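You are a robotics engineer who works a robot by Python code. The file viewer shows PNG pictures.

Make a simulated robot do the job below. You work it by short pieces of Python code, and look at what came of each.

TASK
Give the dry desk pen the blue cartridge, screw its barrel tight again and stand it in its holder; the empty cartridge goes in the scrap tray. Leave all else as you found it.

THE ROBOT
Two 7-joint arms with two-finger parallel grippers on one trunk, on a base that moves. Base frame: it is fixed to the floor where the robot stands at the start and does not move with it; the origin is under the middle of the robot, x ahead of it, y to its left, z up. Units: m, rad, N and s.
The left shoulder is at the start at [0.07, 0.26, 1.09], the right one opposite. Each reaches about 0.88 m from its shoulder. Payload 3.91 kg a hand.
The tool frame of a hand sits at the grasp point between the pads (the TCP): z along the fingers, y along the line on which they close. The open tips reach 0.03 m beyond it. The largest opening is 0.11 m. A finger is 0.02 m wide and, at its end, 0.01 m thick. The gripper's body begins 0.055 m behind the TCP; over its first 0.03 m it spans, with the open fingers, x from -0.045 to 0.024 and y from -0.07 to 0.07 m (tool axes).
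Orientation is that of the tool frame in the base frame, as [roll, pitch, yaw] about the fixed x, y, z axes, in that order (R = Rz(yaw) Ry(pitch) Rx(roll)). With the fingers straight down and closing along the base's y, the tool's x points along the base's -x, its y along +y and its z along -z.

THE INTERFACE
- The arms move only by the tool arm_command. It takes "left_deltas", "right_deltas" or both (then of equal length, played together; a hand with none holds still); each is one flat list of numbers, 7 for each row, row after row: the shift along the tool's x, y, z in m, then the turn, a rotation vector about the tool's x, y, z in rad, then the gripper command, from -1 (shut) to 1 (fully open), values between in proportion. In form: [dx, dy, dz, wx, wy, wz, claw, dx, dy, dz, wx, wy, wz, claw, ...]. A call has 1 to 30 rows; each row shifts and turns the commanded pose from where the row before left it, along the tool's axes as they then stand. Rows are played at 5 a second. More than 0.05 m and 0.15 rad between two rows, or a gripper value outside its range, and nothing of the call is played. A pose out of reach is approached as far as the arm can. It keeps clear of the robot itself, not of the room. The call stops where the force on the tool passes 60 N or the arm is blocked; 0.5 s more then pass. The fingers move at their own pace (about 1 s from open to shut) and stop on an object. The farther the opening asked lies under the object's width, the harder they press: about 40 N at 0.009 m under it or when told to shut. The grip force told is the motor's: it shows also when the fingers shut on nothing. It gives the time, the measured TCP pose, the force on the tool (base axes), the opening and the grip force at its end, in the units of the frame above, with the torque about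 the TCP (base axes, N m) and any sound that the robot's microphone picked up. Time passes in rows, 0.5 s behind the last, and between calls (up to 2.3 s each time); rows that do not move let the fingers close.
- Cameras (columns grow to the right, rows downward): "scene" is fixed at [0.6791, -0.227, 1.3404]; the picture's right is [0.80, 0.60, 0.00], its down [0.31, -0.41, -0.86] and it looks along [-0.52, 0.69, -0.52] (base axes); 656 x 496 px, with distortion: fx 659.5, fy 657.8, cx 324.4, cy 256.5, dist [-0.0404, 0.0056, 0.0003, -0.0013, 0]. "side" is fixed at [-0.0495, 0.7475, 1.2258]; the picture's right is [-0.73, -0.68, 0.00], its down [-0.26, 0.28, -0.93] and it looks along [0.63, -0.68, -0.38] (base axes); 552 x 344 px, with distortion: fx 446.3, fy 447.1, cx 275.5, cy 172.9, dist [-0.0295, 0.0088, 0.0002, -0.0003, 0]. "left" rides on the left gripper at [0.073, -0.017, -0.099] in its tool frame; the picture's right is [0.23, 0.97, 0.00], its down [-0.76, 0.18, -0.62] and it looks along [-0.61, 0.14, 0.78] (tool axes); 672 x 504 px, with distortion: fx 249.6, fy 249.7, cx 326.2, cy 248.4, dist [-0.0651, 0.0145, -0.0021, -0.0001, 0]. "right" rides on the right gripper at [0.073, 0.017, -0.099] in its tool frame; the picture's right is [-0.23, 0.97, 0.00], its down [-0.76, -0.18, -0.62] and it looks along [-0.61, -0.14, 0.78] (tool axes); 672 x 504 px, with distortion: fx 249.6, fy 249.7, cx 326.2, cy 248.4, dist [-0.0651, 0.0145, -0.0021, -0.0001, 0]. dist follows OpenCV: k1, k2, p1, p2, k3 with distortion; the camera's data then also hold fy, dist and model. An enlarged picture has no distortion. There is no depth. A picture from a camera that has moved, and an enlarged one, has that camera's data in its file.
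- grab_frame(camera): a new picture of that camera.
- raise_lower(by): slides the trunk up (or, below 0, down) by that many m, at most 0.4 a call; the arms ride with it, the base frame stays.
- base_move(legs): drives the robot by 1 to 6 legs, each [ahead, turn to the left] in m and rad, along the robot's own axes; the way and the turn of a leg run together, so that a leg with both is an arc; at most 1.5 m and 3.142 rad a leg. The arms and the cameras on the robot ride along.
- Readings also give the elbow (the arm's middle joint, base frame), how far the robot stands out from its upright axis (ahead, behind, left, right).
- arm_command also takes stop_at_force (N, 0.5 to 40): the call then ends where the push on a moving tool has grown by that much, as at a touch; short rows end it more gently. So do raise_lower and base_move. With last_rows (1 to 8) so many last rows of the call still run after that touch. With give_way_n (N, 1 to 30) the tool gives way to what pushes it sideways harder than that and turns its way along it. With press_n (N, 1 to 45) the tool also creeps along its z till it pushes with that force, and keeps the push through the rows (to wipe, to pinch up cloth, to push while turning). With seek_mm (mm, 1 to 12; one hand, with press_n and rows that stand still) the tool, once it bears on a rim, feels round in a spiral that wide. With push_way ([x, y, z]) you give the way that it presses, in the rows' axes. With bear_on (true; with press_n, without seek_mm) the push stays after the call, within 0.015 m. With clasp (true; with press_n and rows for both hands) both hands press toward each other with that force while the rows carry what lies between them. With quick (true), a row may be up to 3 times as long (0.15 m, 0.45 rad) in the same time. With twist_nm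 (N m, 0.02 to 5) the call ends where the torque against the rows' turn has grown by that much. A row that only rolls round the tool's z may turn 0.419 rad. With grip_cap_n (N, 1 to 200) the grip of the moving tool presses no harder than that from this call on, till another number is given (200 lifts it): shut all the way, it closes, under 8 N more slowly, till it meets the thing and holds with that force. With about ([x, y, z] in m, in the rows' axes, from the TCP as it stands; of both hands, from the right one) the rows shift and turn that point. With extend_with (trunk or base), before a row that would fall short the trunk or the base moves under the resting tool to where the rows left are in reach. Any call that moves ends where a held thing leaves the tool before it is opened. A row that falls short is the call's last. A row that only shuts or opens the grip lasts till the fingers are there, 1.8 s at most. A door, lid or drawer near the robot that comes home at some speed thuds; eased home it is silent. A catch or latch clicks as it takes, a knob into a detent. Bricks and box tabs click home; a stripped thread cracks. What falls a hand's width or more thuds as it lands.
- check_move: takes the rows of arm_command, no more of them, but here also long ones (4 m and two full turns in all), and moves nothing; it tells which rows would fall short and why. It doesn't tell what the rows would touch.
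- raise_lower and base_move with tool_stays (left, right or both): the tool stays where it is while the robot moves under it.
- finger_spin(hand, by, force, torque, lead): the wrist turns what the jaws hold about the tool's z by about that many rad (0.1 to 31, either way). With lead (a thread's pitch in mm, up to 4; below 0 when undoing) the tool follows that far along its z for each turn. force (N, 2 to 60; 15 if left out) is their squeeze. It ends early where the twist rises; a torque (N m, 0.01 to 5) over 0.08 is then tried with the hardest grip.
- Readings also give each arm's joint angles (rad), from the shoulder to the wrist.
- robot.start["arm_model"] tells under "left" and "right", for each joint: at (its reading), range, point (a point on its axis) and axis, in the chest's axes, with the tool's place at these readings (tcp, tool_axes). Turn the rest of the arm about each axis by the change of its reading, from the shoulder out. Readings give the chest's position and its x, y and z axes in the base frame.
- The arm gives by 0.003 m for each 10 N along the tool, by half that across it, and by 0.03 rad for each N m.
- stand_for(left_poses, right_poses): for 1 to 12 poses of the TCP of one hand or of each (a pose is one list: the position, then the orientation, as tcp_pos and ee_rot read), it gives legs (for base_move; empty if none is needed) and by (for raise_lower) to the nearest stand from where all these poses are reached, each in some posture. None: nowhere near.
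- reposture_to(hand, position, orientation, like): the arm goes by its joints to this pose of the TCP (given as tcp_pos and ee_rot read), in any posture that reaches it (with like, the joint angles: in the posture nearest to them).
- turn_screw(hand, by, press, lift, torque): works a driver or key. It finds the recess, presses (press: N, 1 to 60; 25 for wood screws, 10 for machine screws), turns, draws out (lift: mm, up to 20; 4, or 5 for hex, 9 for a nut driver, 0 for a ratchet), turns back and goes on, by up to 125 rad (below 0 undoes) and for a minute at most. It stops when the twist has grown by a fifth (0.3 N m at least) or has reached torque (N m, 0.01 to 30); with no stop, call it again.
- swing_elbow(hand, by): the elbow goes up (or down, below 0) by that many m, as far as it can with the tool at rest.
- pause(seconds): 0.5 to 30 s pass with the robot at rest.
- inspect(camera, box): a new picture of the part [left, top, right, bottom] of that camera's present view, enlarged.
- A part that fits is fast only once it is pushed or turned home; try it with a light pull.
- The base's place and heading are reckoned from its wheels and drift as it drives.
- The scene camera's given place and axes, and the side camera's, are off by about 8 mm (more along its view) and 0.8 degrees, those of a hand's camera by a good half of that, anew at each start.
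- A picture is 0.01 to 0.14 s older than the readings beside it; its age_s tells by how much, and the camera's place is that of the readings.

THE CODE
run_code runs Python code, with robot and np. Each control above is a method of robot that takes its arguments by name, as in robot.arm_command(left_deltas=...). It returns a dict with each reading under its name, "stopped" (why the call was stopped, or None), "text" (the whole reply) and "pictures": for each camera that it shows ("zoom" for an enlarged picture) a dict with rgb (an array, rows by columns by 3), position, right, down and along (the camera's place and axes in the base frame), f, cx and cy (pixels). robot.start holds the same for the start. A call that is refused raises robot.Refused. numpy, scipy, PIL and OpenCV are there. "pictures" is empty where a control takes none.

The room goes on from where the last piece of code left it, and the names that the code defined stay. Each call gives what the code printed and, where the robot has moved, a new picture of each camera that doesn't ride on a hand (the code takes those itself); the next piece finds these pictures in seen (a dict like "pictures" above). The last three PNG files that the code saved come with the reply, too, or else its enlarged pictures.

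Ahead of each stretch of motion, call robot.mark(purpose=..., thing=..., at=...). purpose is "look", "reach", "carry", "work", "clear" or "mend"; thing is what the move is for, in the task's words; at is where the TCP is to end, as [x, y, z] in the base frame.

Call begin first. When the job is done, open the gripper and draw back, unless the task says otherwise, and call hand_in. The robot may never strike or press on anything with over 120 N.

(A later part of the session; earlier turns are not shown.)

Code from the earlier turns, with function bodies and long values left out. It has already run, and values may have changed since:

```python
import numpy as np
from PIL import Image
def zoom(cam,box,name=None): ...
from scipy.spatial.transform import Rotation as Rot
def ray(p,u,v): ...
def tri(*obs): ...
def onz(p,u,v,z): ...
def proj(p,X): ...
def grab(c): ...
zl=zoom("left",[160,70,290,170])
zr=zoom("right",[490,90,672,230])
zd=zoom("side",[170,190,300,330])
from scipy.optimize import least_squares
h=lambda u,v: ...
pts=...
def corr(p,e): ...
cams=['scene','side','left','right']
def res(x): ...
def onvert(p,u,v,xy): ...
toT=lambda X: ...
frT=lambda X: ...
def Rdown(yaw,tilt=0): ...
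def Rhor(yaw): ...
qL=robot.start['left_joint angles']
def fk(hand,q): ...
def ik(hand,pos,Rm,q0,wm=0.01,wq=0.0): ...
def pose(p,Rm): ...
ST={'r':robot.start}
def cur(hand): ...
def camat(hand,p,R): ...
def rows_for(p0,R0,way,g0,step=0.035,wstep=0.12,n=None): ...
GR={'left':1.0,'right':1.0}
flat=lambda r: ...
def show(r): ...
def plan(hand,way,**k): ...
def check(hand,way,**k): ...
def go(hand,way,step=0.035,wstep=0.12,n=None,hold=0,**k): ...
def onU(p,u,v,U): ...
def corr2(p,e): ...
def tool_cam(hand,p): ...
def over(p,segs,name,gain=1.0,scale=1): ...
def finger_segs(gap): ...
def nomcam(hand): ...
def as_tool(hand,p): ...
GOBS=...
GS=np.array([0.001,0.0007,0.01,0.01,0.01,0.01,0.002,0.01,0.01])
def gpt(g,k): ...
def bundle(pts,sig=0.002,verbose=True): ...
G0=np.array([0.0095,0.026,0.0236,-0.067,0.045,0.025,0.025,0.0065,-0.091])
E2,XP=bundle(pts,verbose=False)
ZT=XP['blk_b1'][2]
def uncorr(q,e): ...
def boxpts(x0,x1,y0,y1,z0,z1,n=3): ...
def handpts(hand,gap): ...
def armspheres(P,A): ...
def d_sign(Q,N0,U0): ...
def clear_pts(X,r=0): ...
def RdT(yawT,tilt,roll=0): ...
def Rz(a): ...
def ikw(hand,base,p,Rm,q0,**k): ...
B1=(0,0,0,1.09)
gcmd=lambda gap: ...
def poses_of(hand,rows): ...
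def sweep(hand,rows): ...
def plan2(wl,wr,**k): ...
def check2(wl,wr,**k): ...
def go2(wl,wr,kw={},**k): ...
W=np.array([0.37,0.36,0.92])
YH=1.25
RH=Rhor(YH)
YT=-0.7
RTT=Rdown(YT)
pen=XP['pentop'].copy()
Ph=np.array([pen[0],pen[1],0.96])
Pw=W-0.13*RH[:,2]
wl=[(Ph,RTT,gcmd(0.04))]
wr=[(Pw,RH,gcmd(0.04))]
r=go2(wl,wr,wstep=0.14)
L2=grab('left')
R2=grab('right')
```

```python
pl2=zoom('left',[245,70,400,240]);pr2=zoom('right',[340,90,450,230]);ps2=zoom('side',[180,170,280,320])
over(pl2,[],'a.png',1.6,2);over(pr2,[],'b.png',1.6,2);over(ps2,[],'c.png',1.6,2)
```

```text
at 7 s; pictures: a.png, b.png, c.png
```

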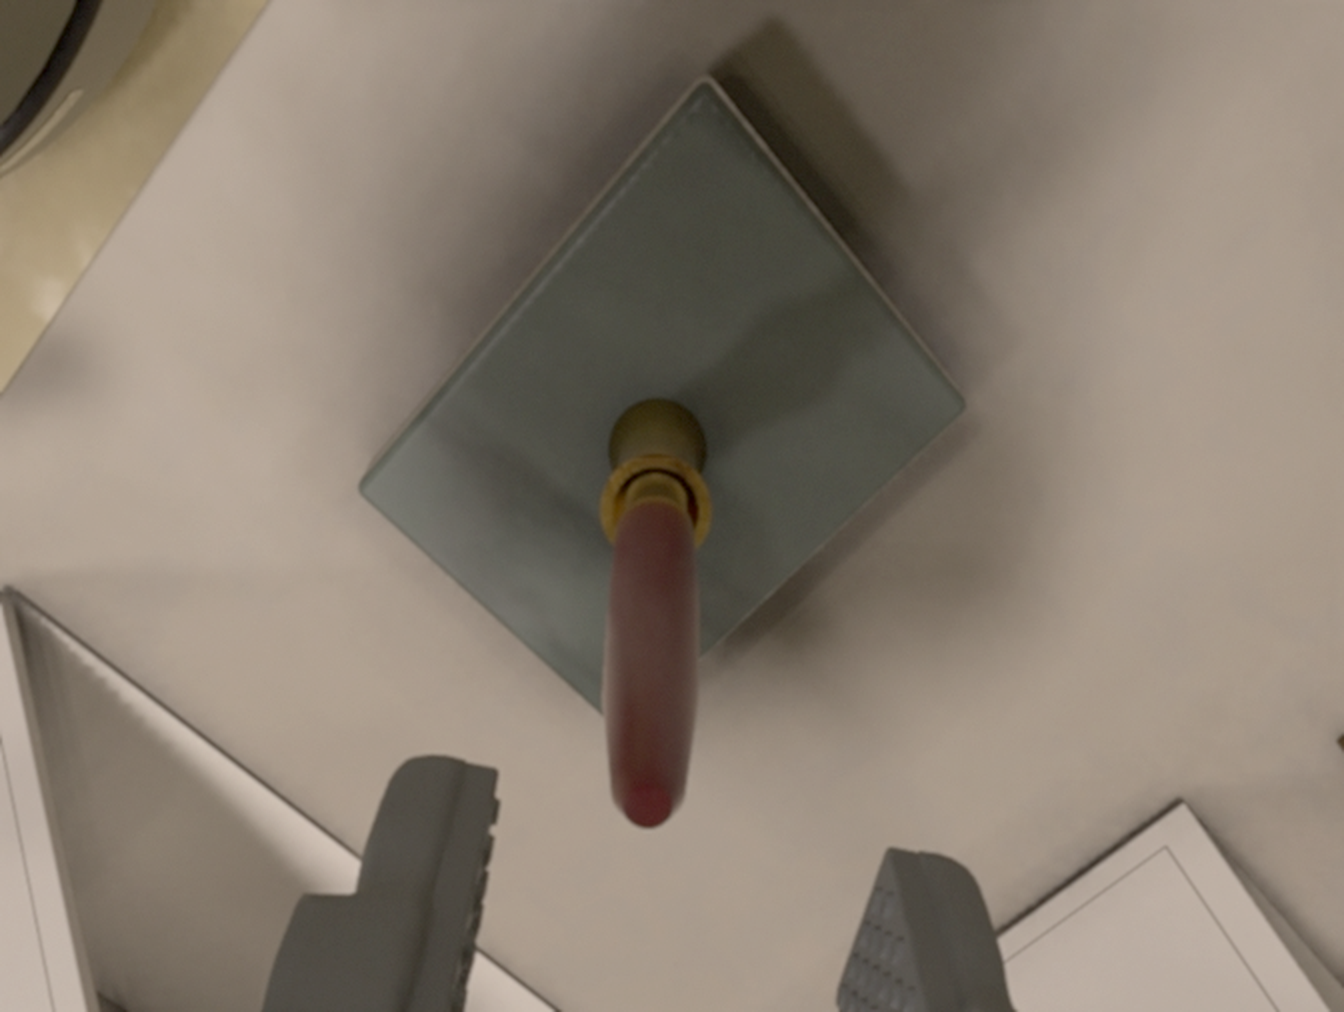

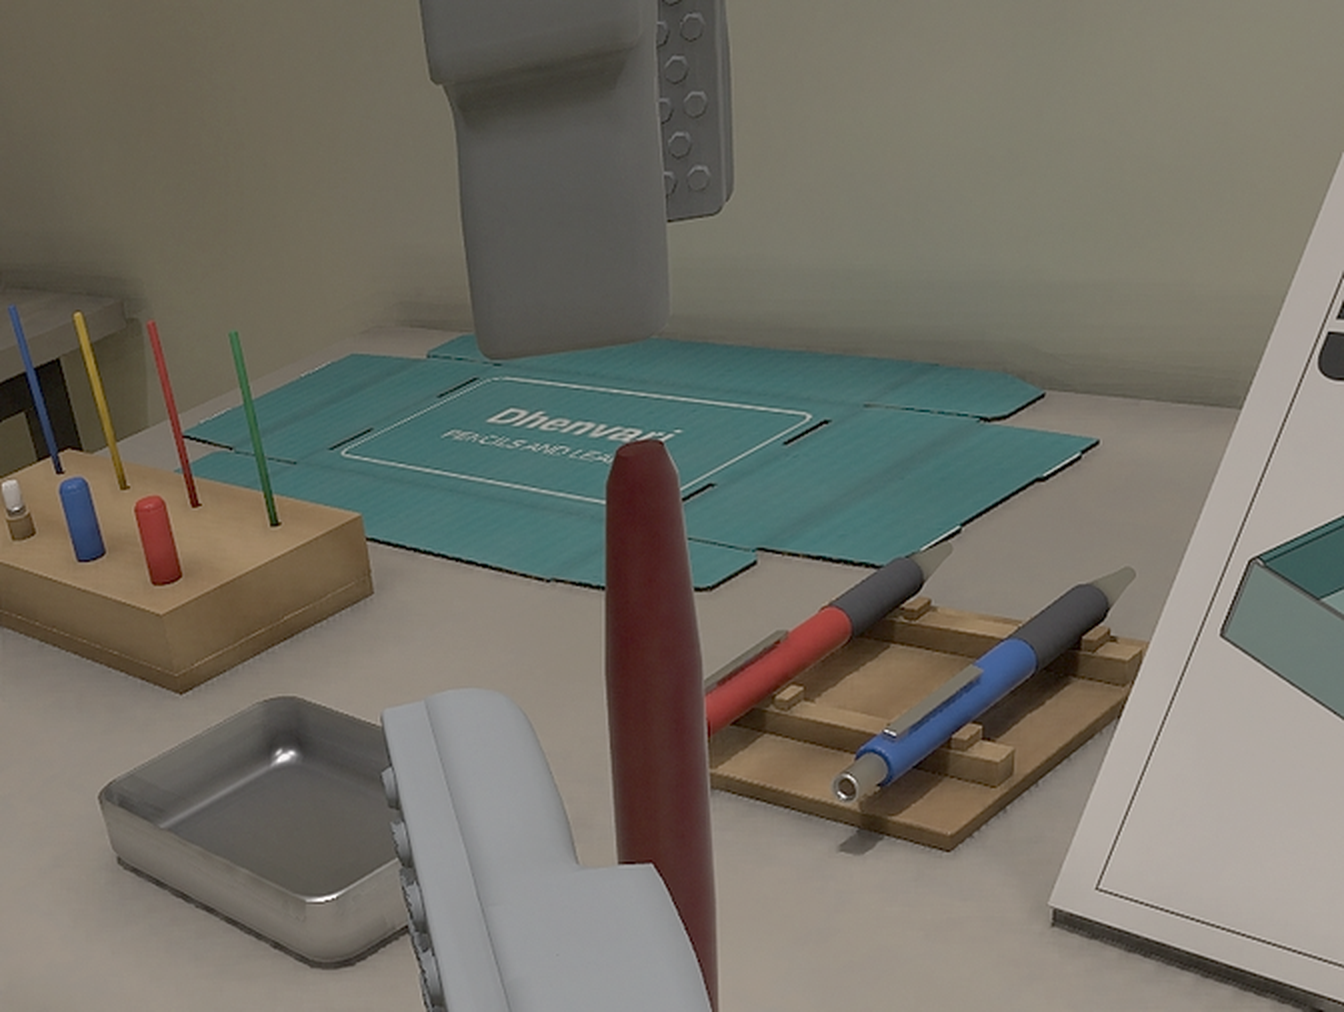

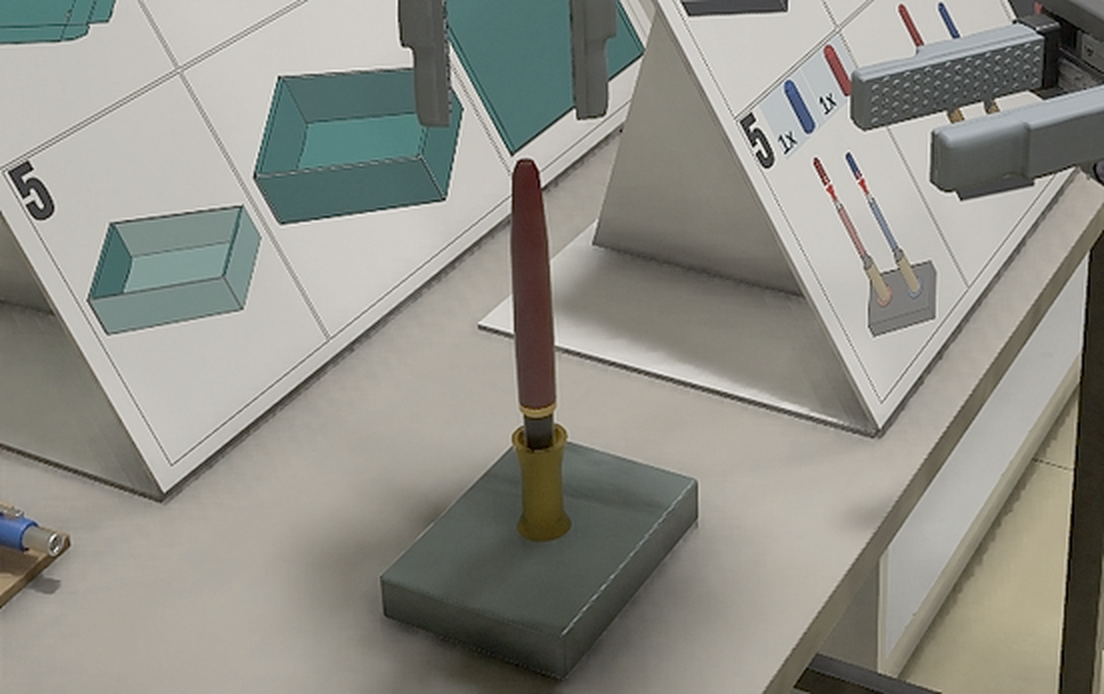

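```python
def add(n,c,p,u,v):pts.setdefault(n,[]).append((c,p,*h(u,v)))
for n,q in dict(pentop=(648,803),h1=(707,82),h2=(361,488),h3=(965,405),rim=(656,508),A_bl=(5,590),B_bl=(1182,800)).items():add(n,'left',pl2,*q)
for n,q in dict(pentop=(639,448),bluebtn=(845,787),bluetip=(1131,573),redtip=(948,547),leadB=(13,308),B_bl=(1051,907)).items():add(n,'right',pr2,*q)
for n,q in dict(pentop=(526,162),rim=(539,437),h1=(562,636),h2=(697,480),h3=(381,579)).items():add(n,'side',ps2,*q)
pts['rim']+=[('left',zl,316,293),('right',zr,256,242)]
pts['pentop']=[o for o in pts['pentop'] if o[1] is not zd]
for n in('h1','h2','h3'):pts[n]=[o for o in pts[n] if o[1] is not zd]
GOBS+=[('left',as_tool('left',pl2),('tip',1,-0.02),*h(498,769)),('left',as_tool('left',pl2),('tip',1,0.02),*h(888,850)),('right',as_tool('right',pr2),('tip',1,0.02),*h(381,715))]
G0=np.r_[G0[:9],0.0005];GS=np.r_[GS[:9],0.0006]
def gpt(g,k):
    if k[0]=='tip':return np.array([k[1]*g[0],k[2]+np.sign(k[2])*g[9],g[1]])
    if k[0]=='s':return np.array([g[2],k[2]*g[4+k[1]],g[3]])
    return g[6:9]
def bundle(pts,sig=0.002,verbose=True):
    names=list(pts);ng=24+len(G0)
    X0=np.array([tri(*[o[1:] for o in pts[n]])[0] for n in names])
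    def res(x):
        E=x[:24].reshape(4,6);g=x[24:ng];X=x[ng:].reshape(-1,3);r=[];cache={}
        def cc(c,p):
            if id(p) not in cache:cache[id(p)]=corr2(p,E[cams.index(c)])
            return cache[id(p)]
        for i,c in enumerate(cams):
            s=1 if i<2 else .6
            r+=list(E[i,:3]/(np.array([.005,.005,.012])*s))+list(E[i,3:]/(.008*s))
        r+=list((g-G0)/GS)
        for c,p,k,u,v in GOBS:r+=list((proj(cc(c,p),gpt(g,k))-[u,v])/p['f']/(0.002 if k[0]=='tip' else 0.0012))
        for j,n in enumerate(names):
            for c,p,u,v in pts[n]:
                dd=np.linalg.norm(X0[j]-p['position'])
                r+=list((proj(cc(c,p),X[j])-[u,v])/p['f']/np.hypot(sig,0.0004/dd))
        return np.array(r)
    sol=least_squares(res,np.r_[np.zeros(24),G0,X0.ravel()],loss='soft_l1',x_scale=0.003)
    k=ng+2*len(GOBS);print('grip',sol.x[24:ng],sol.fun[ng:k].round(1))
    for n in names:
        m=2*len(pts[n])
        if verbose is True or (verbose and n in verbose):print(n,sol.x[ng+3*names.index(n):][:3],toT(sol.x[ng+3*names.index(n):][:3]),sol.fun[k:k+m].round(1))
        k+=m
    return dict(zip(cams,sol.x[:24].reshape(4,6))),dict(zip(names,sol.x[ng:].reshape(-1,3)))
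E2,XP=bundle(pts,verbose=['pentop','rim','h1','h2','h3','h4','B_bl','redtop','holeM','blk_b1']);print(E2)
a=corr2(pl2,E2['left']);b=corr2(pr2,E2['right']);s_=corr2(ps2,E2['side'])
print('near views only',tri((a,*h(648,803)),(b,*h(639,448))))
print('socket base',onz(a,*h(657,446),XP['h1'][2]),'rim',onz(a,*h(656,508),XP['rim'][2]))
dep=lambda c,X:(X-c['position'])@c['along']
print('rim outer/inner',np.array([112,82])/2/a['f']*dep(a,XP['rim']))
for (u0,u1,v) in[(616,665,452),(607,677,490),(606,700,670),(618,713,860)]:
    X=onvert(b,*h((u0+u1)/2,v),XP['pentop'][:2]);print(X,(u1-u0)/2/b['f']*dep(b,X))
for v in(412,436):print(onvert(s_,*h(538,v),XP['rim'][:2]))
print('ring dia',37/2/s_['f']*dep(s_,XP['rim']),'section',28/2/s_['f']*dep(s_,XP['rim']))
```

```text
grip [ 0.0096  0.0275  0.0236 -0.0664  0.0459  0.0252  0.025   0.0067 -0.0904
  0.0008] [ 0.6  0.2  1.3 -2.5 -0.  -0.1  0.2 -0.7 -0.2  0.5  1.   0.2  1.2 -0.1
  1.1  2.5  0.3  0.2 -0.7 -0.5 -0.3  1.3  0.3  0.4 -0.1 -0.4  0.2 -0.9
 -0.4 -0.7 -0.6  0.4  0.3  0.1  0.1  0.2  0.4  0.3  0.6 -0.9 -0.1  0.3]
pentop [0.4305 0.3492 0.9087] [0.5153 0.2045 0.9087] [-0.4  1.   0.7  0.4 -0.3  0.1 -0.1 -0.6 -1.4  0.1 -0.2 -0.6]
h1 [0.3806 0.3854 0.7592] [0.4784 0.2539 0.7592] [-1.2  0.6  0.9 -0.1 -0.1 -0.9  0.3 -0.2 -0.1  0. ]
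h2 [0.409  0.2913 0.7593] [0.4774 0.1557 0.7593] [-0.8  0.2 -0.1  0.4  0.4 -1.  -0.1  0.1]
h3 [0.4524 0.4067 0.7568] [0.5533 0.2528 0.7568] [-0.3  0.   0.1 -0.1 -0.2  0.1]
h4 [0.4803 0.3127 0.759 ] [0.5518 0.1547 0.759 ] [-0.1  0.2 -0.  -0.2]
B_bl [0.5681 0.4226 0.7453] [0.6684 0.2334 0.7453] [-0.  -1.  -0.2 -0.  -0.5 -0.3  0.3  0.8 -0.2  0.2  0.5  0.5 -0.6 -0.5]
blk_b1 [0.806  0.4415 0.742 ] [0.9011 0.1802 0.742 ] [ 0. -0.  0. -0.]
holeM [0.8435 0.3812 0.7687] [0.9189 0.1115 0.7687] [-0.   0.  -0.   0.1]
redtop [0.8304 0.4286 0.8217] [0.9206 0.1606 0.8217] [ 0.  -0.   0.  -0.1]
rim [0.4304 0.349  0.798 ] [0.5151 0.2044 0.798 ] [ 0.4 -0.4  0.1 -0.1 -0.5  0.2 -0.1 -0.1]
{'scene': array([-0.0049, -0.0028,  0.0168, -0.0001, -0.0032,  0.0012]), 'side': array([-0.0018,  0.0057, -0.0014, -0.006 ,  0.0028,  0.0012]), 'left': array([ 0.0015, -0.0004, -0.0088,  0.0067,  0.0002,  0.0098]), 'right': array([0.0026, 0.001 , 0.007 , 0.0034, 0.0006, 0.0037])}
near views only (array([0.4312, 0.349 , 0.9084]), array([0.0002, 0.0002]))
socket base [0.4303 0.3484 0.7592] rim [0.4305 0.3487 0.798 ]
rim outer/inner [0.0203 0.0148]
[0.4314 0.3487 0.908 ] 0.006363467556458665
[0.4313 0.3488 0.9031] 0.009212780855655852
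[0.4312 0.3488 0.8775] 0.013206590950705744
[0.4313 0.3488 0.8466] 0.014369639568742298
[0.4305 0.3491 0.8083]
[0.4307 0.3495 0.7983]
ring dia 0.01324517818229046 section 0.010023378083895484
at 7 s; pictures: none, as the robot has not moved
```

```python
def tcp_from_cam(hand,pic):
    n=nomcam(hand);Bt=np.c_[n['right'],n['down'],n['along']];Bw=np.c_[pic['right'],pic['down'],pic['along']]
    U_,_,V_=np.linalg.svd(Bw@Bt.T);R=U_@V_;return pic['position']-R@n['position'],R
for hd,pics in(('left',[L2,pl2,grab('left')]),('right',[R2,pr2,grab('right')])):
    p,R=cur(hd);print(hd,p)
    for pic in pics:
        pc,Rc_=tcp_from_cam(hd,pic);print('  cam',pc,Rot.from_matrix(Rc_@R.T).as_rotvec())
    pf,Rf,_,_=fk(hd,ST['r'][hd+'_joint angles']);Ca=np.array(ST['r']['chest axes']).T
    print('  fk',Ca@pf+ST['r']['chest position'],Rot.from_matrix(Ca@Rf@R.T).as_rotvec())
print(ST['r']['robot x, y, heading'],ST['r']['chest axes'])
print(Rot.from_matrix(cur('left')[1]@RTT.T).as_rotvec(),Rot.from_matrix(cur('right')[1]@RH.T).as_rotvec())
print(robot.grab_frame(camera='left').keys())
```

```text
left [0.43   0.3518 0.9579]
  cam [0.4307 0.3534 0.9586] [-0.0027  0.0022  0.0014]
  cam [0.4307 0.3534 0.9586] [-0.0027  0.0022  0.0014]
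  cam [0.4307 0.3534 0.9586] [-0.0027  0.0022  0.0014]
  fk [0.4312 0.3524 0.9585] [-0.0027 -0.0004  0.0012]
right [0.3296 0.2377 0.9214]
  cam [0.3292 0.2374 0.922 ] [-0.0009  0.001   0.0013]
  cam [0.3292 0.2374 0.922 ] [-0.0009  0.001   0.0013]
  cam [0.3292 0.2374 0.922 ] [-0.0009  0.001   0.0013]
  fk [0.3285 0.2382 0.9212] [ 0.0005 -0.0003  0.002 ]
[-0.0042, 0.0011, -0.004] [[1.0, 0.0, -0.0001], [0.0, 1.0, -0.0005], [0.0001, 0.0005, 1.0]]
[ 0.0011 -0.0074 -0.0006] [-0.0005 -0.0068 -0.0026]
dict_keys(['stopped', 'text', 'taken', 'pictures'])
at 7 s; pictures: none, as the robot has not moved
```

```python
def fsegs(p,R,gap):
    o=[]
    for s in(-1,1):
        for y in(s*(gap/2+0.0008),s*(gap/2+0.0105)):
            o.append([p+R@np.array(v) for v in[(0.0102,y,-0.02),(0.0096,y,0.0275),(-0.0096,y,0.0275),(-0.0102,y,-0.02)]])
    o.append([p+R@np.array([0,0,z]) for z in(0,0.15)])
    return o
pc,Rc_=tcp_from_cam('left',pl2)
over(b,fsegs(pc,Rc_,0.04),'a.png',1.6,2)
s2=corr2(zoom('side',[180,150,270,230]),E2['side']);over(s2,fsegs(pc,Rc_,0.04),'b.png',1.6,2)
s3=corr2(zoom('scene',[420,230,520,340]),E2['scene']);over(s3,fsegs(pc,Rc_,0.04),'c.png',1.6,2)
```

```text
at 7 s; pictures: a.png, b.png, c.png
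```

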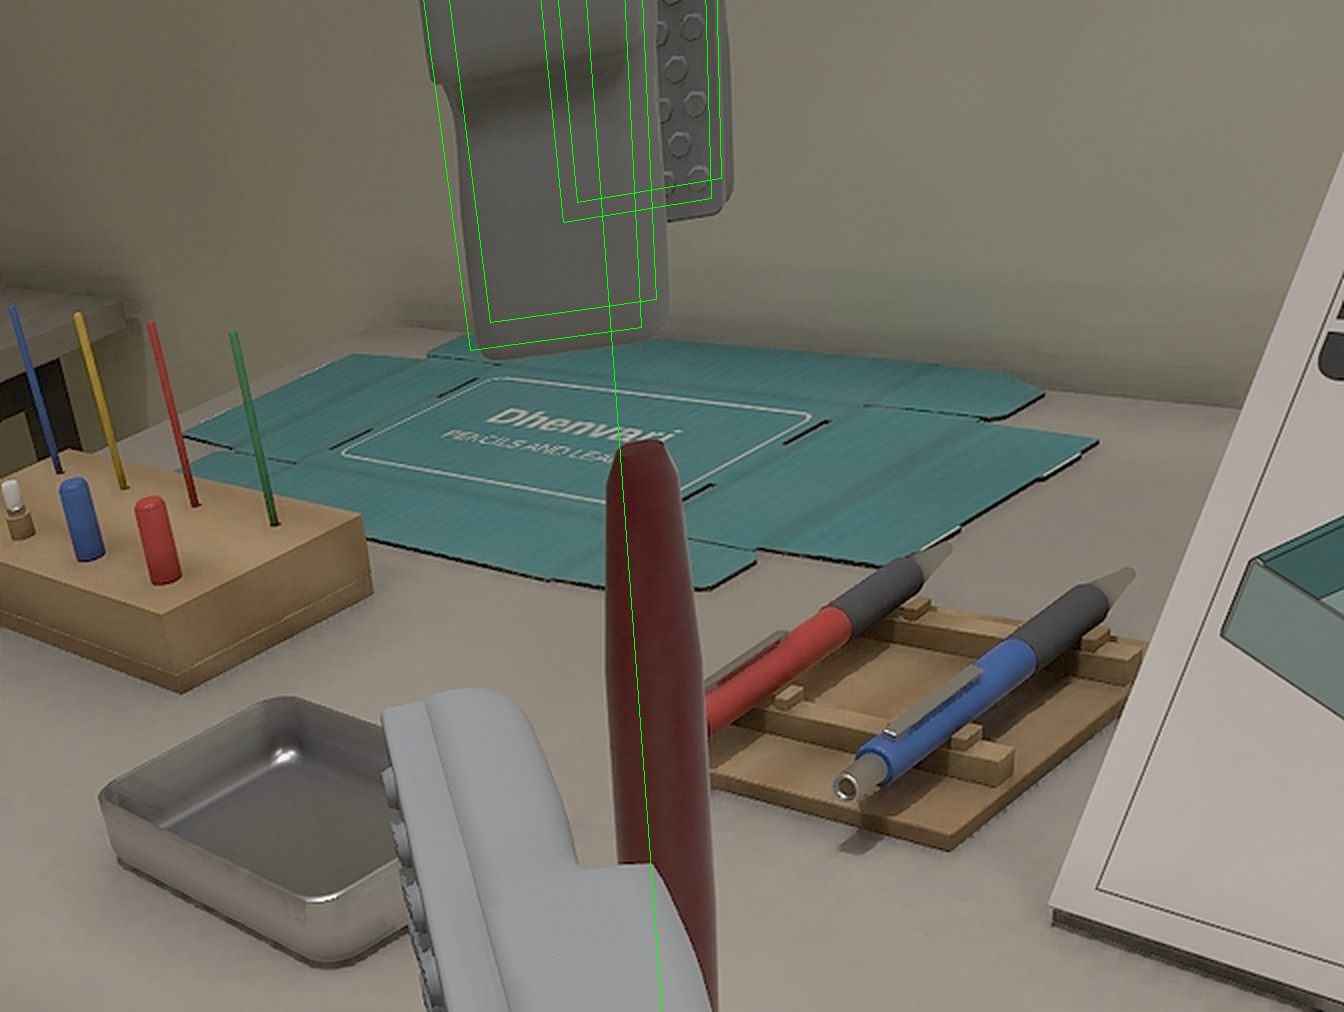

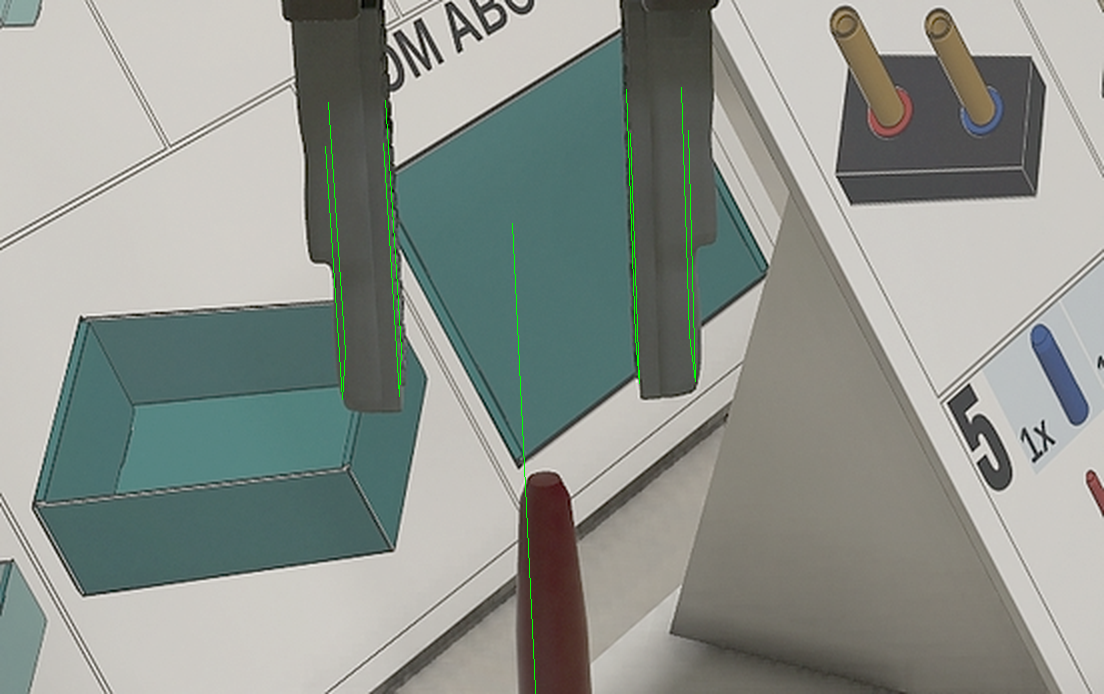

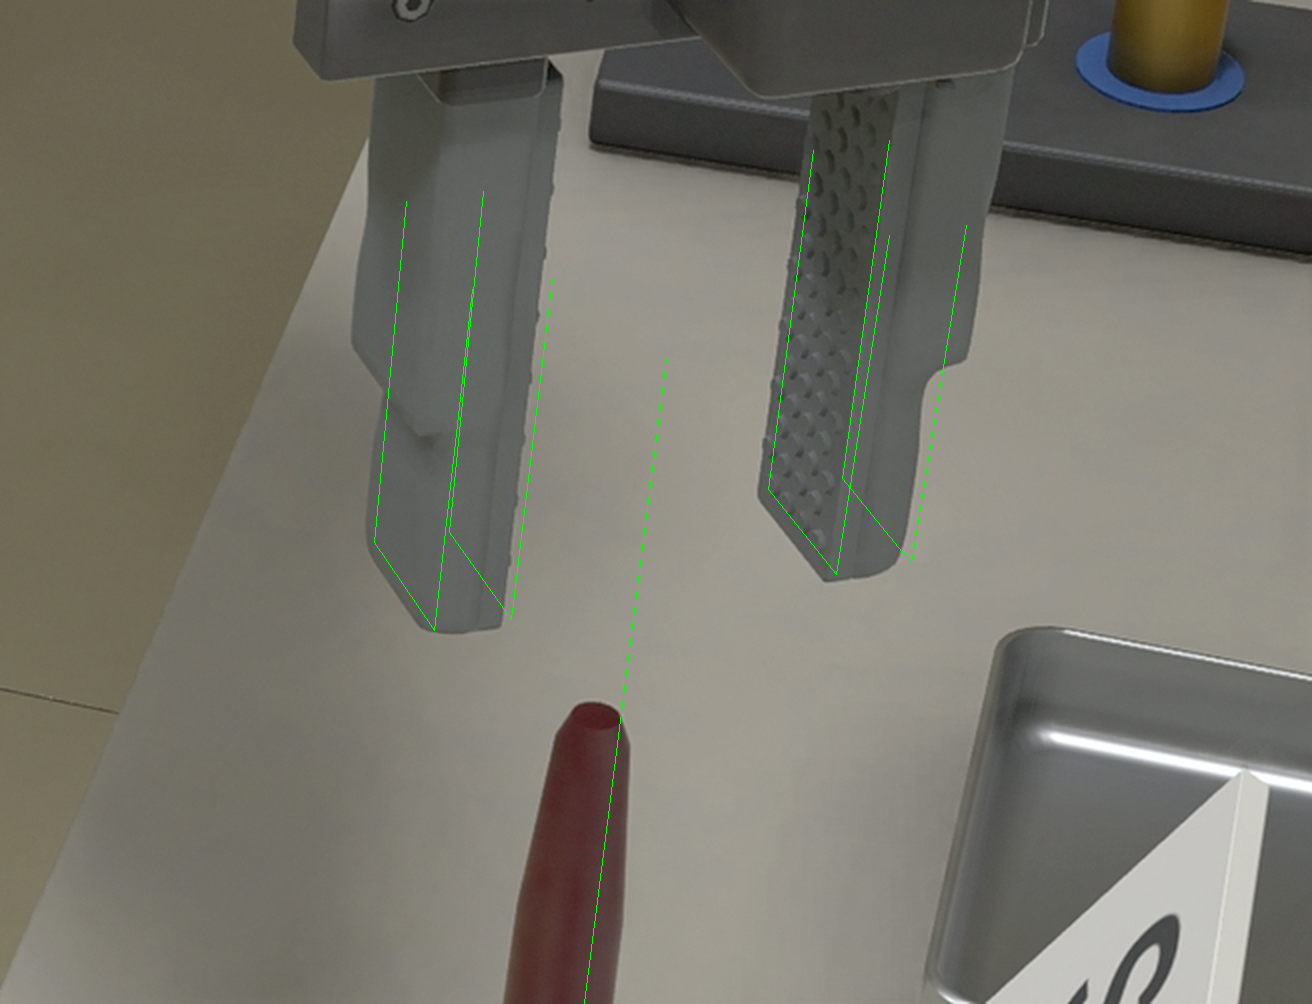

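```python
def cur(hand):
    r=ST['r'];p=np.array(r[hand+'_tcp_pos']);R=Rot.from_euler('xyz',r[hand+'_ee_rot']).as_matrix()
    key=(hand,r['time'])
    if key not in ST:ST[key]=tcp_from_cam(hand,grab(hand))
    pc,Rc=ST[key]
    return (p+pc)/2,R@Rot.from_rotvec(Rot.from_matrix(R.T@Rc).as_rotvec()/2).as_matrix()
p,R=cur('left');Pg=p+[-0.0006,-0.0034,0];Pg[2]=0.8692;print(p,Pg)
robot.mark(purpose="reach",thing="desk pen",at=[float(x) for x in Pg])
r=go('left',[(Pg+[0,0,0.05],RTT,gcmd(0.03)),(Pg,RTT,gcmd(0.03))],step=0.025,hold=1)
def views(hand,name):
    P,R=cur(hand);return P,R
pc,Rc_=cur('left')
b=corr2(zoom('right',[335,100,455,300]),E2['right']);over(b,fsegs(pc,Rc_,0.03),'a.png',1.6,2)
s2=corr2(zoom('side',[180,190,275,290]),E2['side']);over(s2,fsegs(pc,Rc_,0.03),'b.png',1.6,2)
s3=corr2(zoom('scene',[410,295,510,400]),E2['scene']);over(s3,fsegs(pc,Rc_,0.03),'c.png',1.6,2)
```

```text
[0.4304 0.3526 0.9583] [0.4298 0.3492 0.8692]
t 8.2 stopped: None
left [0.4291, 0.3488, 0.87] [-3.138, -0.005, 2.443] F [-0.3, -0.5, -0.3] T [0.04, 0.0, 0.0] gap 0.0295 0.0 q [-0.846, 2.402, 0.602, 2.185, -0.944, 0.197, 2.122]
right [0.3298, 0.2378, 0.9212] [1.174, -1.564, -3.068] F [0.6, 0.0, -0.6] T [0.02, -0.01, -0.03] gap 0.0401 0.1 q [0.606, -0.023, -1.386, 2.061, 0.108, -0.688, -2.625]
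  > left joints allow a turn about the tool's z of: [5.061, -0.873]
at 8 s; pictures: scene, side, a.png, b.png, c.png
```

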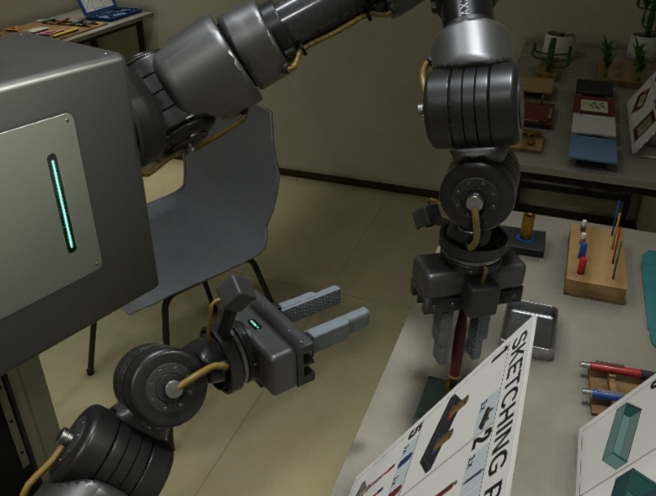

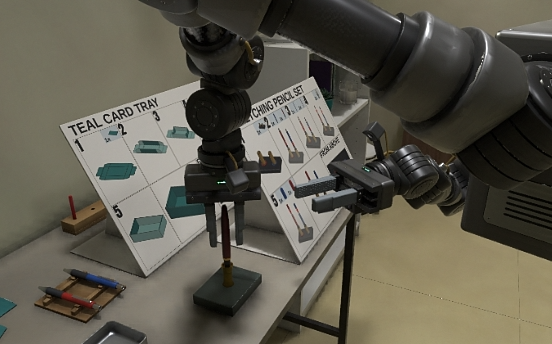

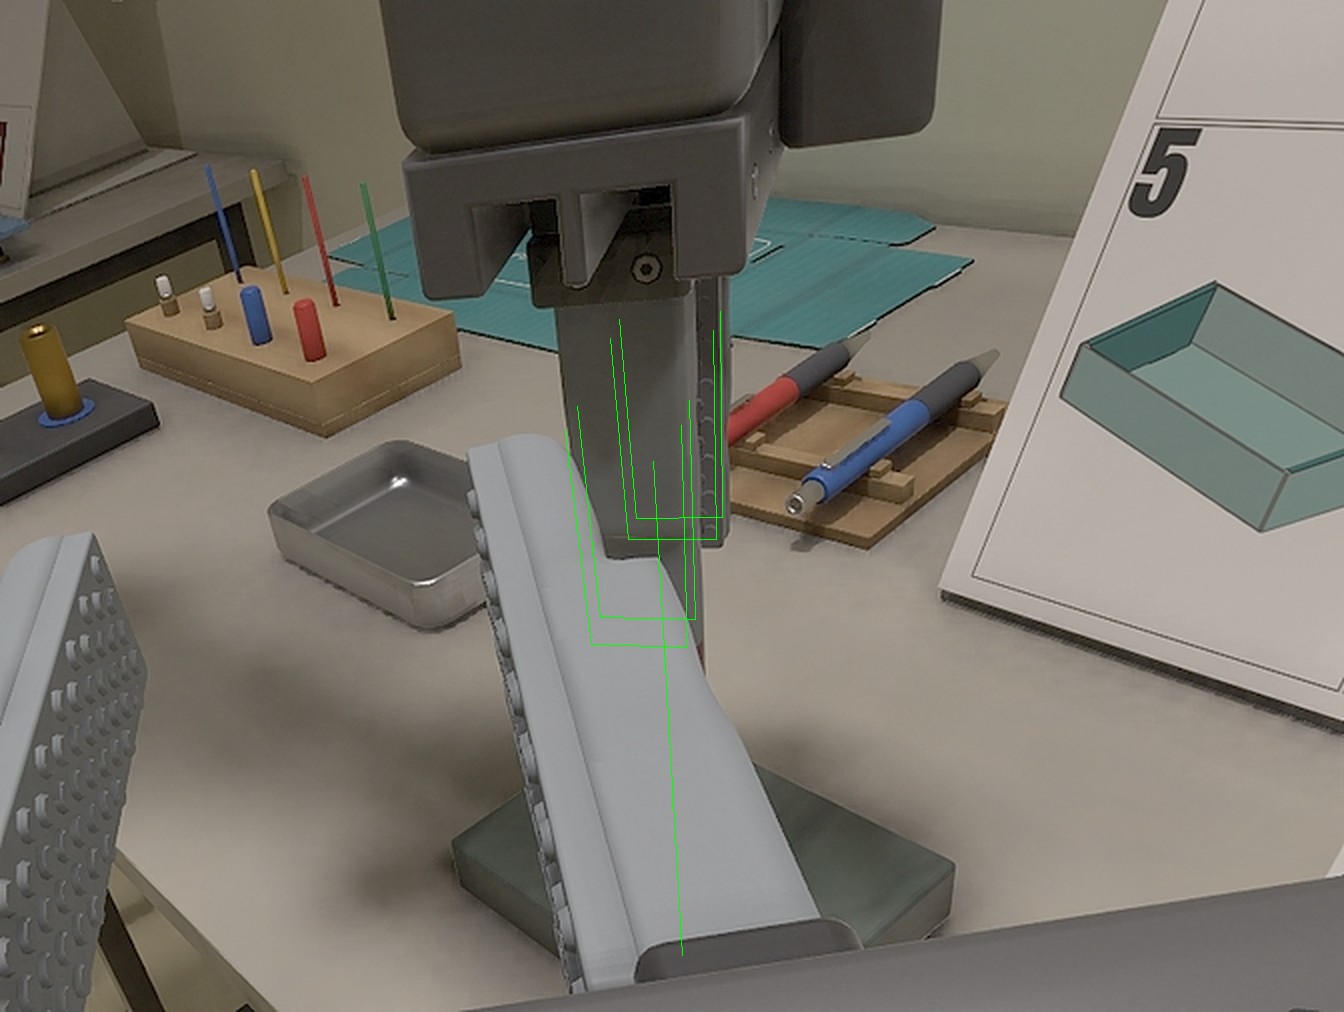

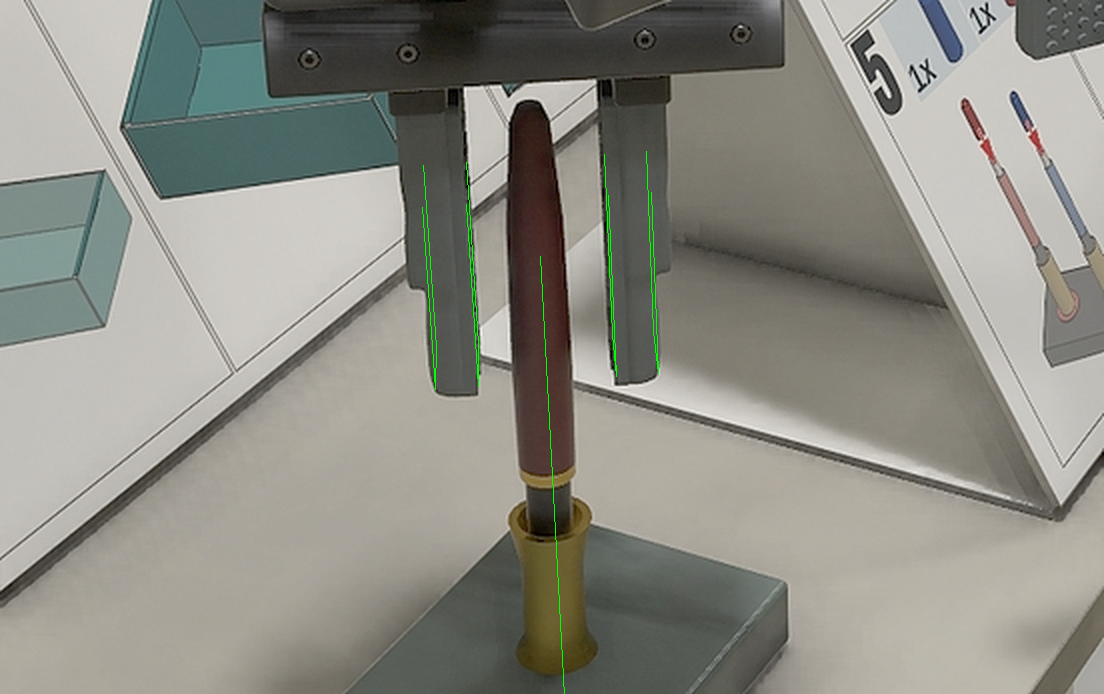

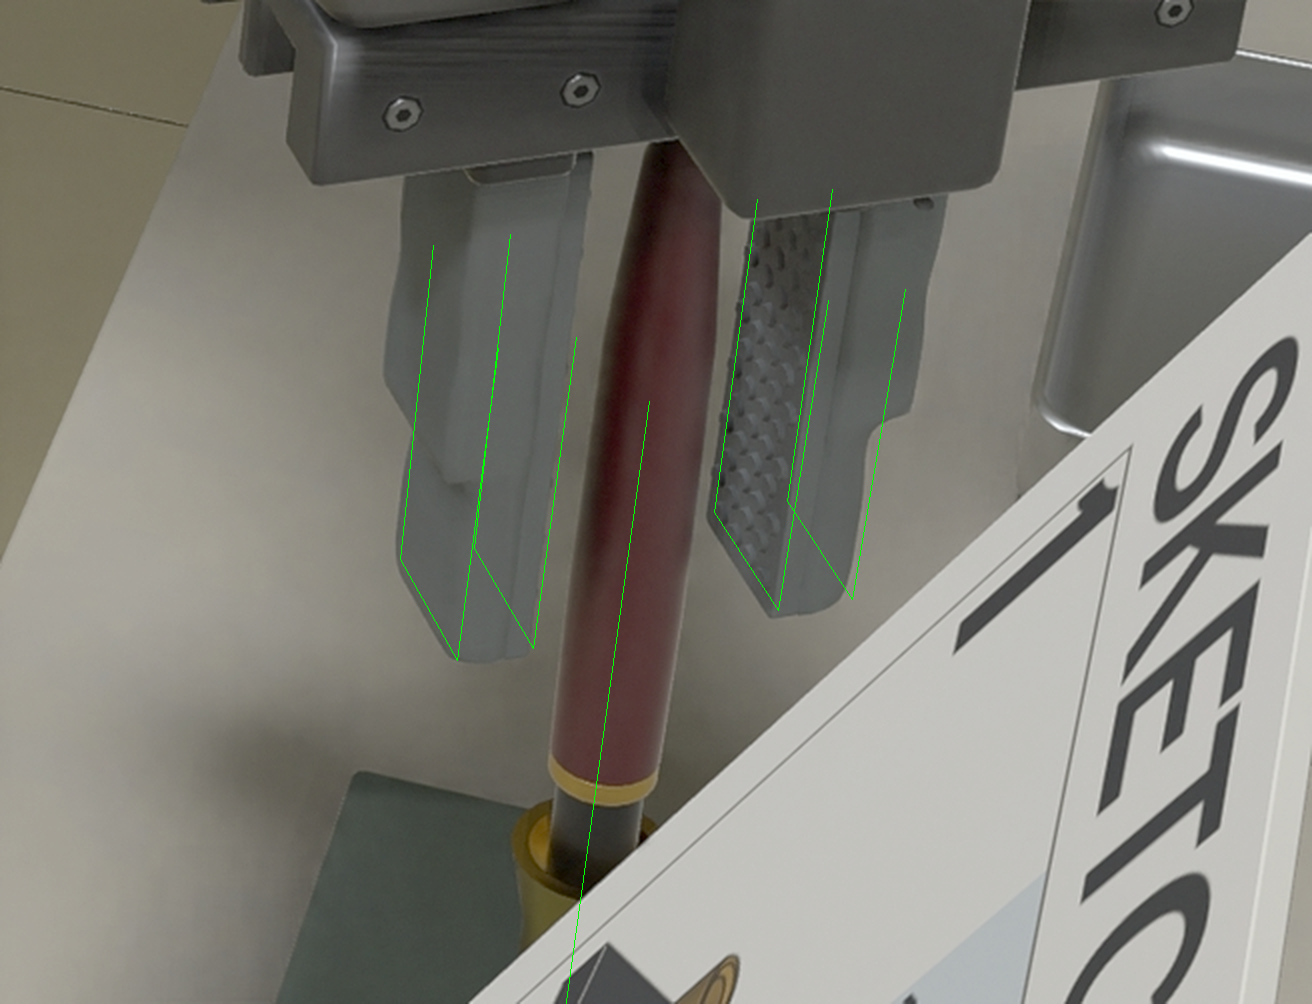

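```python
def nudge(hand,d,grip=None,n=1,hold=0,w=None,**k):
    """world shift d (and world rotation vector w) in n rows"""
    p,R=cur(hand);g=GR[hand] if grip is None else grip
    ww=np.zeros(3) if w is None else R.T@np.array(w)
    rows=[np.r_[R.T@np.array(d,float)/n,ww/n,g]]*n+[[0]*6+[g]]*hold
    r=robot.arm_command(**{hand+'_deltas':flat(rows)},**k);GR[hand]=g;return show(r)
p,R=cur('left');print(p,Rot.from_matrix(R@RTT.T).as_rotvec())
rows=[np.r_[R.T@np.array([0.0012,-0.0004,0]),0,0,0,gcmd(0.022)],[0]*6+[-1],[0]*6+[-1]]
r=show(robot.arm_command(left_deltas=flat(rows),grip_cap_n=15));GR['left']=-1
PEN_GRIP=cur('left');print(PEN_GRIP[0])
pc,Rc_=cur('left')
s2=corr2(zoom('side',[180,190,275,290]),E2['side']);over(s2,fsegs(pc,Rc_,0.014),'b.png',1.6,2)
s3=corr2(zoom('scene',[410,295,510,400]),E2['scene']);over(s3,fsegs(pc,Rc_,0.014),'c.png',1.6,2)
```

```text
[0.4294 0.3487 0.8692] [-0.0001  0.0069  0.002 ]
t 10.4 stopped: None
left [0.4306, 0.3469, 0.8704] [-3.138, -0.005, 2.443] F [-1.1, 0.4, -0.4] T [-0.01, 0.01, -0.02] gap 0.0133 11.4 q [-0.846, 2.403, 0.602, 2.182, -0.942, 0.199, 2.119]
right [0.3297, 0.2378, 0.9211] [1.174, -1.564, -3.068] F [-0.4, 0.0, -1.3] T [-0.01, -0.04, -0.01] gap 0.0401 0.2 q [0.606, -0.021, -1.386, 2.061, 0.108, -0.688, -2.625]
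  > left joints allow a turn about the tool's z of: [5.061, -0.873]
[0.4309 0.3481 0.87  ]
at 10 s; pictures: scene, side, b.png, c.png
```

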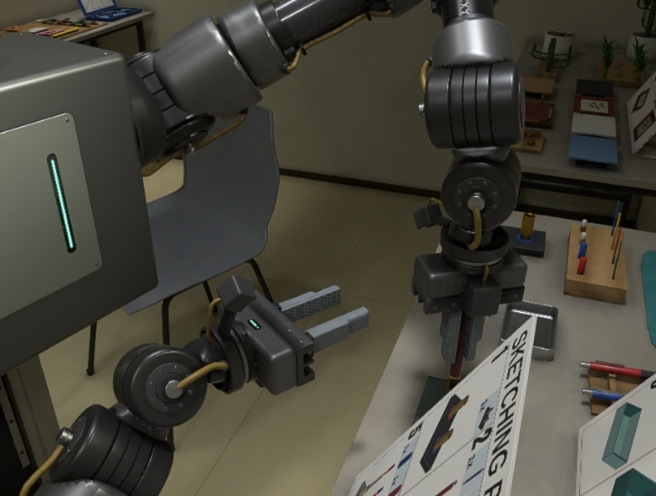

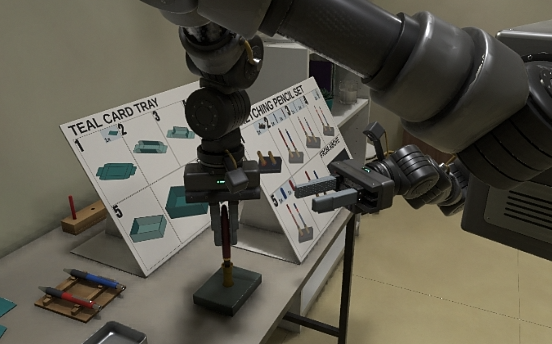

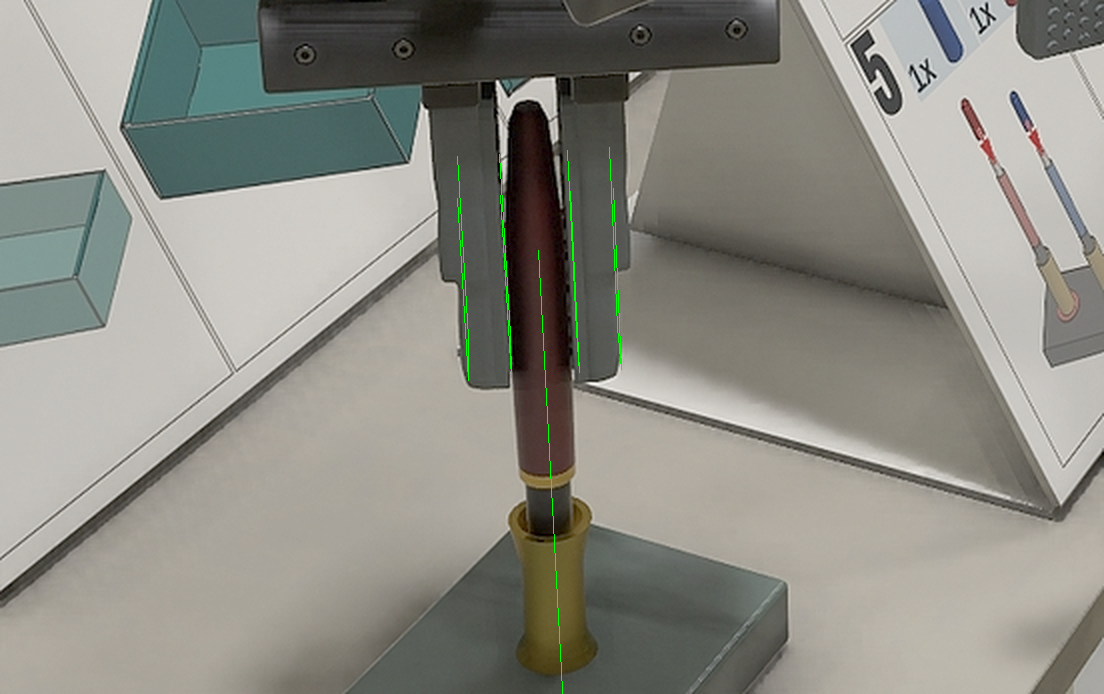

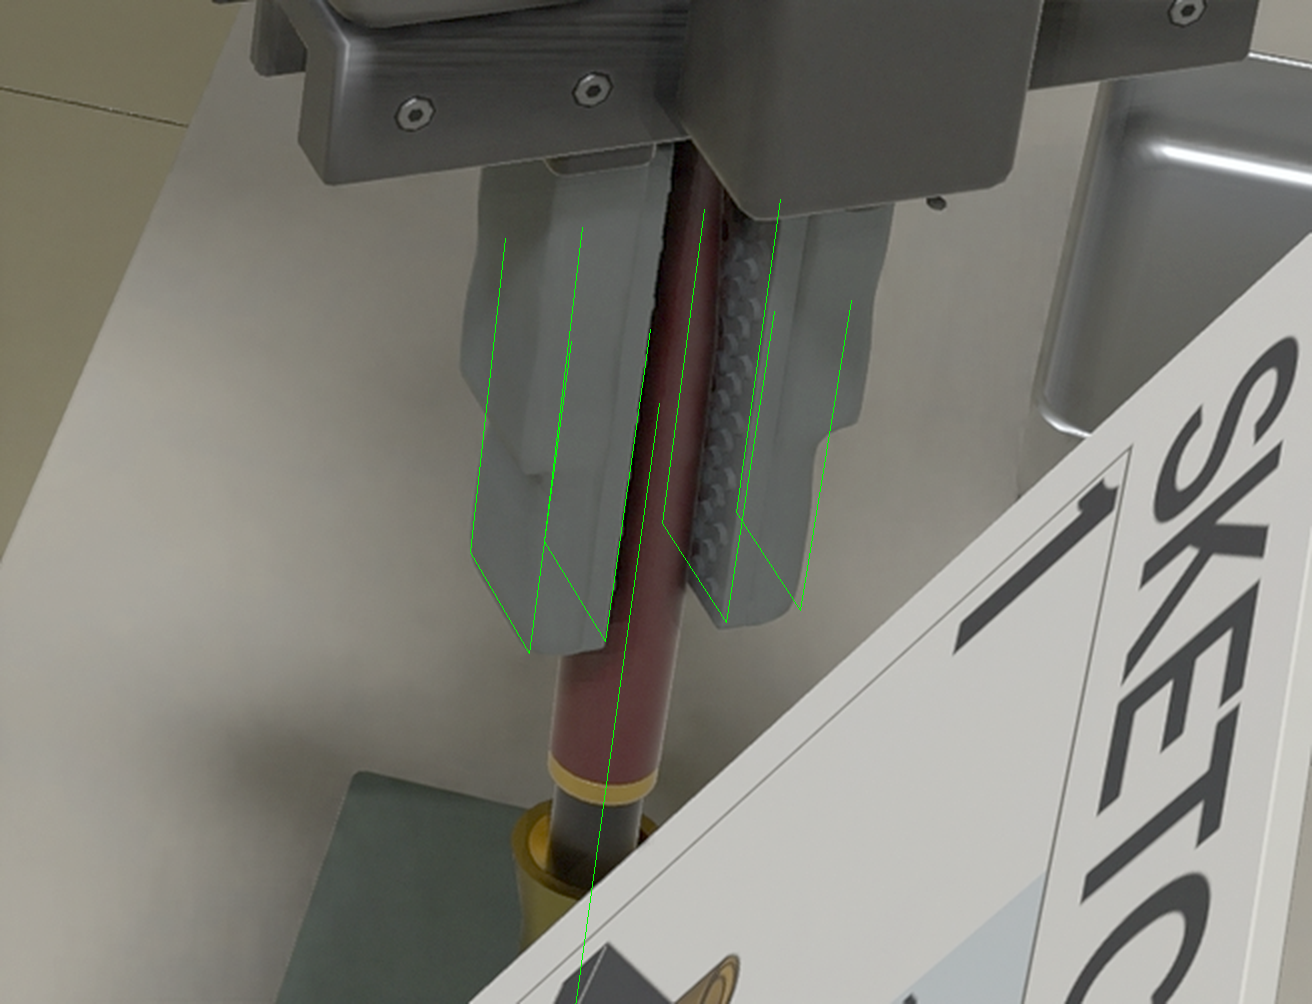

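```python
p,R=cur('left');Pt=W+[0,0,0.075]
robot.mark(purpose="carry",thing="desk pen",at=[float(x) for x in Pt])
r=go('left',[(p+[0,0,0.075],R,-1),(Pt,R,-1)],step=0.02,hold=1)
pc,Rc_=cur('left')
b0=zoom('right',[260,40,400,260]);b=corr2(b0,E2['right']);over(b,fsegs(pc,Rc_,0.014),'a.png',1.6,2)
s3=corr2(zoom('scene',[370,220,470,370]),E2['scene']);over(s3,[],'c.png',1.6,2)
hz=zoom('side',[190,240,270,320]);over(hz,[],'b.png',1.6,1)
```

```text
t 12.8 stopped: None
left [0.3693, 0.3604, 0.9938] [-3.136, -0.007, 2.443] F [-0.3, -0.5, 0.8] T [-0.02, -0.01, -0.01] gap 0.0133 12.1 q [-0.412, 2.313, 0.625, 2.349, -1.117, 0.518, 2.154]
right [0.3299, 0.238, 0.921] [1.267, -1.565, 3.126] F [-0.1, 0.3, -0.1] T [-0.02, 0.02, 0.02] gap 0.0401 0.1 q [0.607, -0.023, -1.384, 2.063, 0.106, -0.691, -2.621]
  > left joints allow a turn about the tool's z of: [5.061, -0.873]
at 13 s; pictures: scene, side, a.png, c.png, b.png
```

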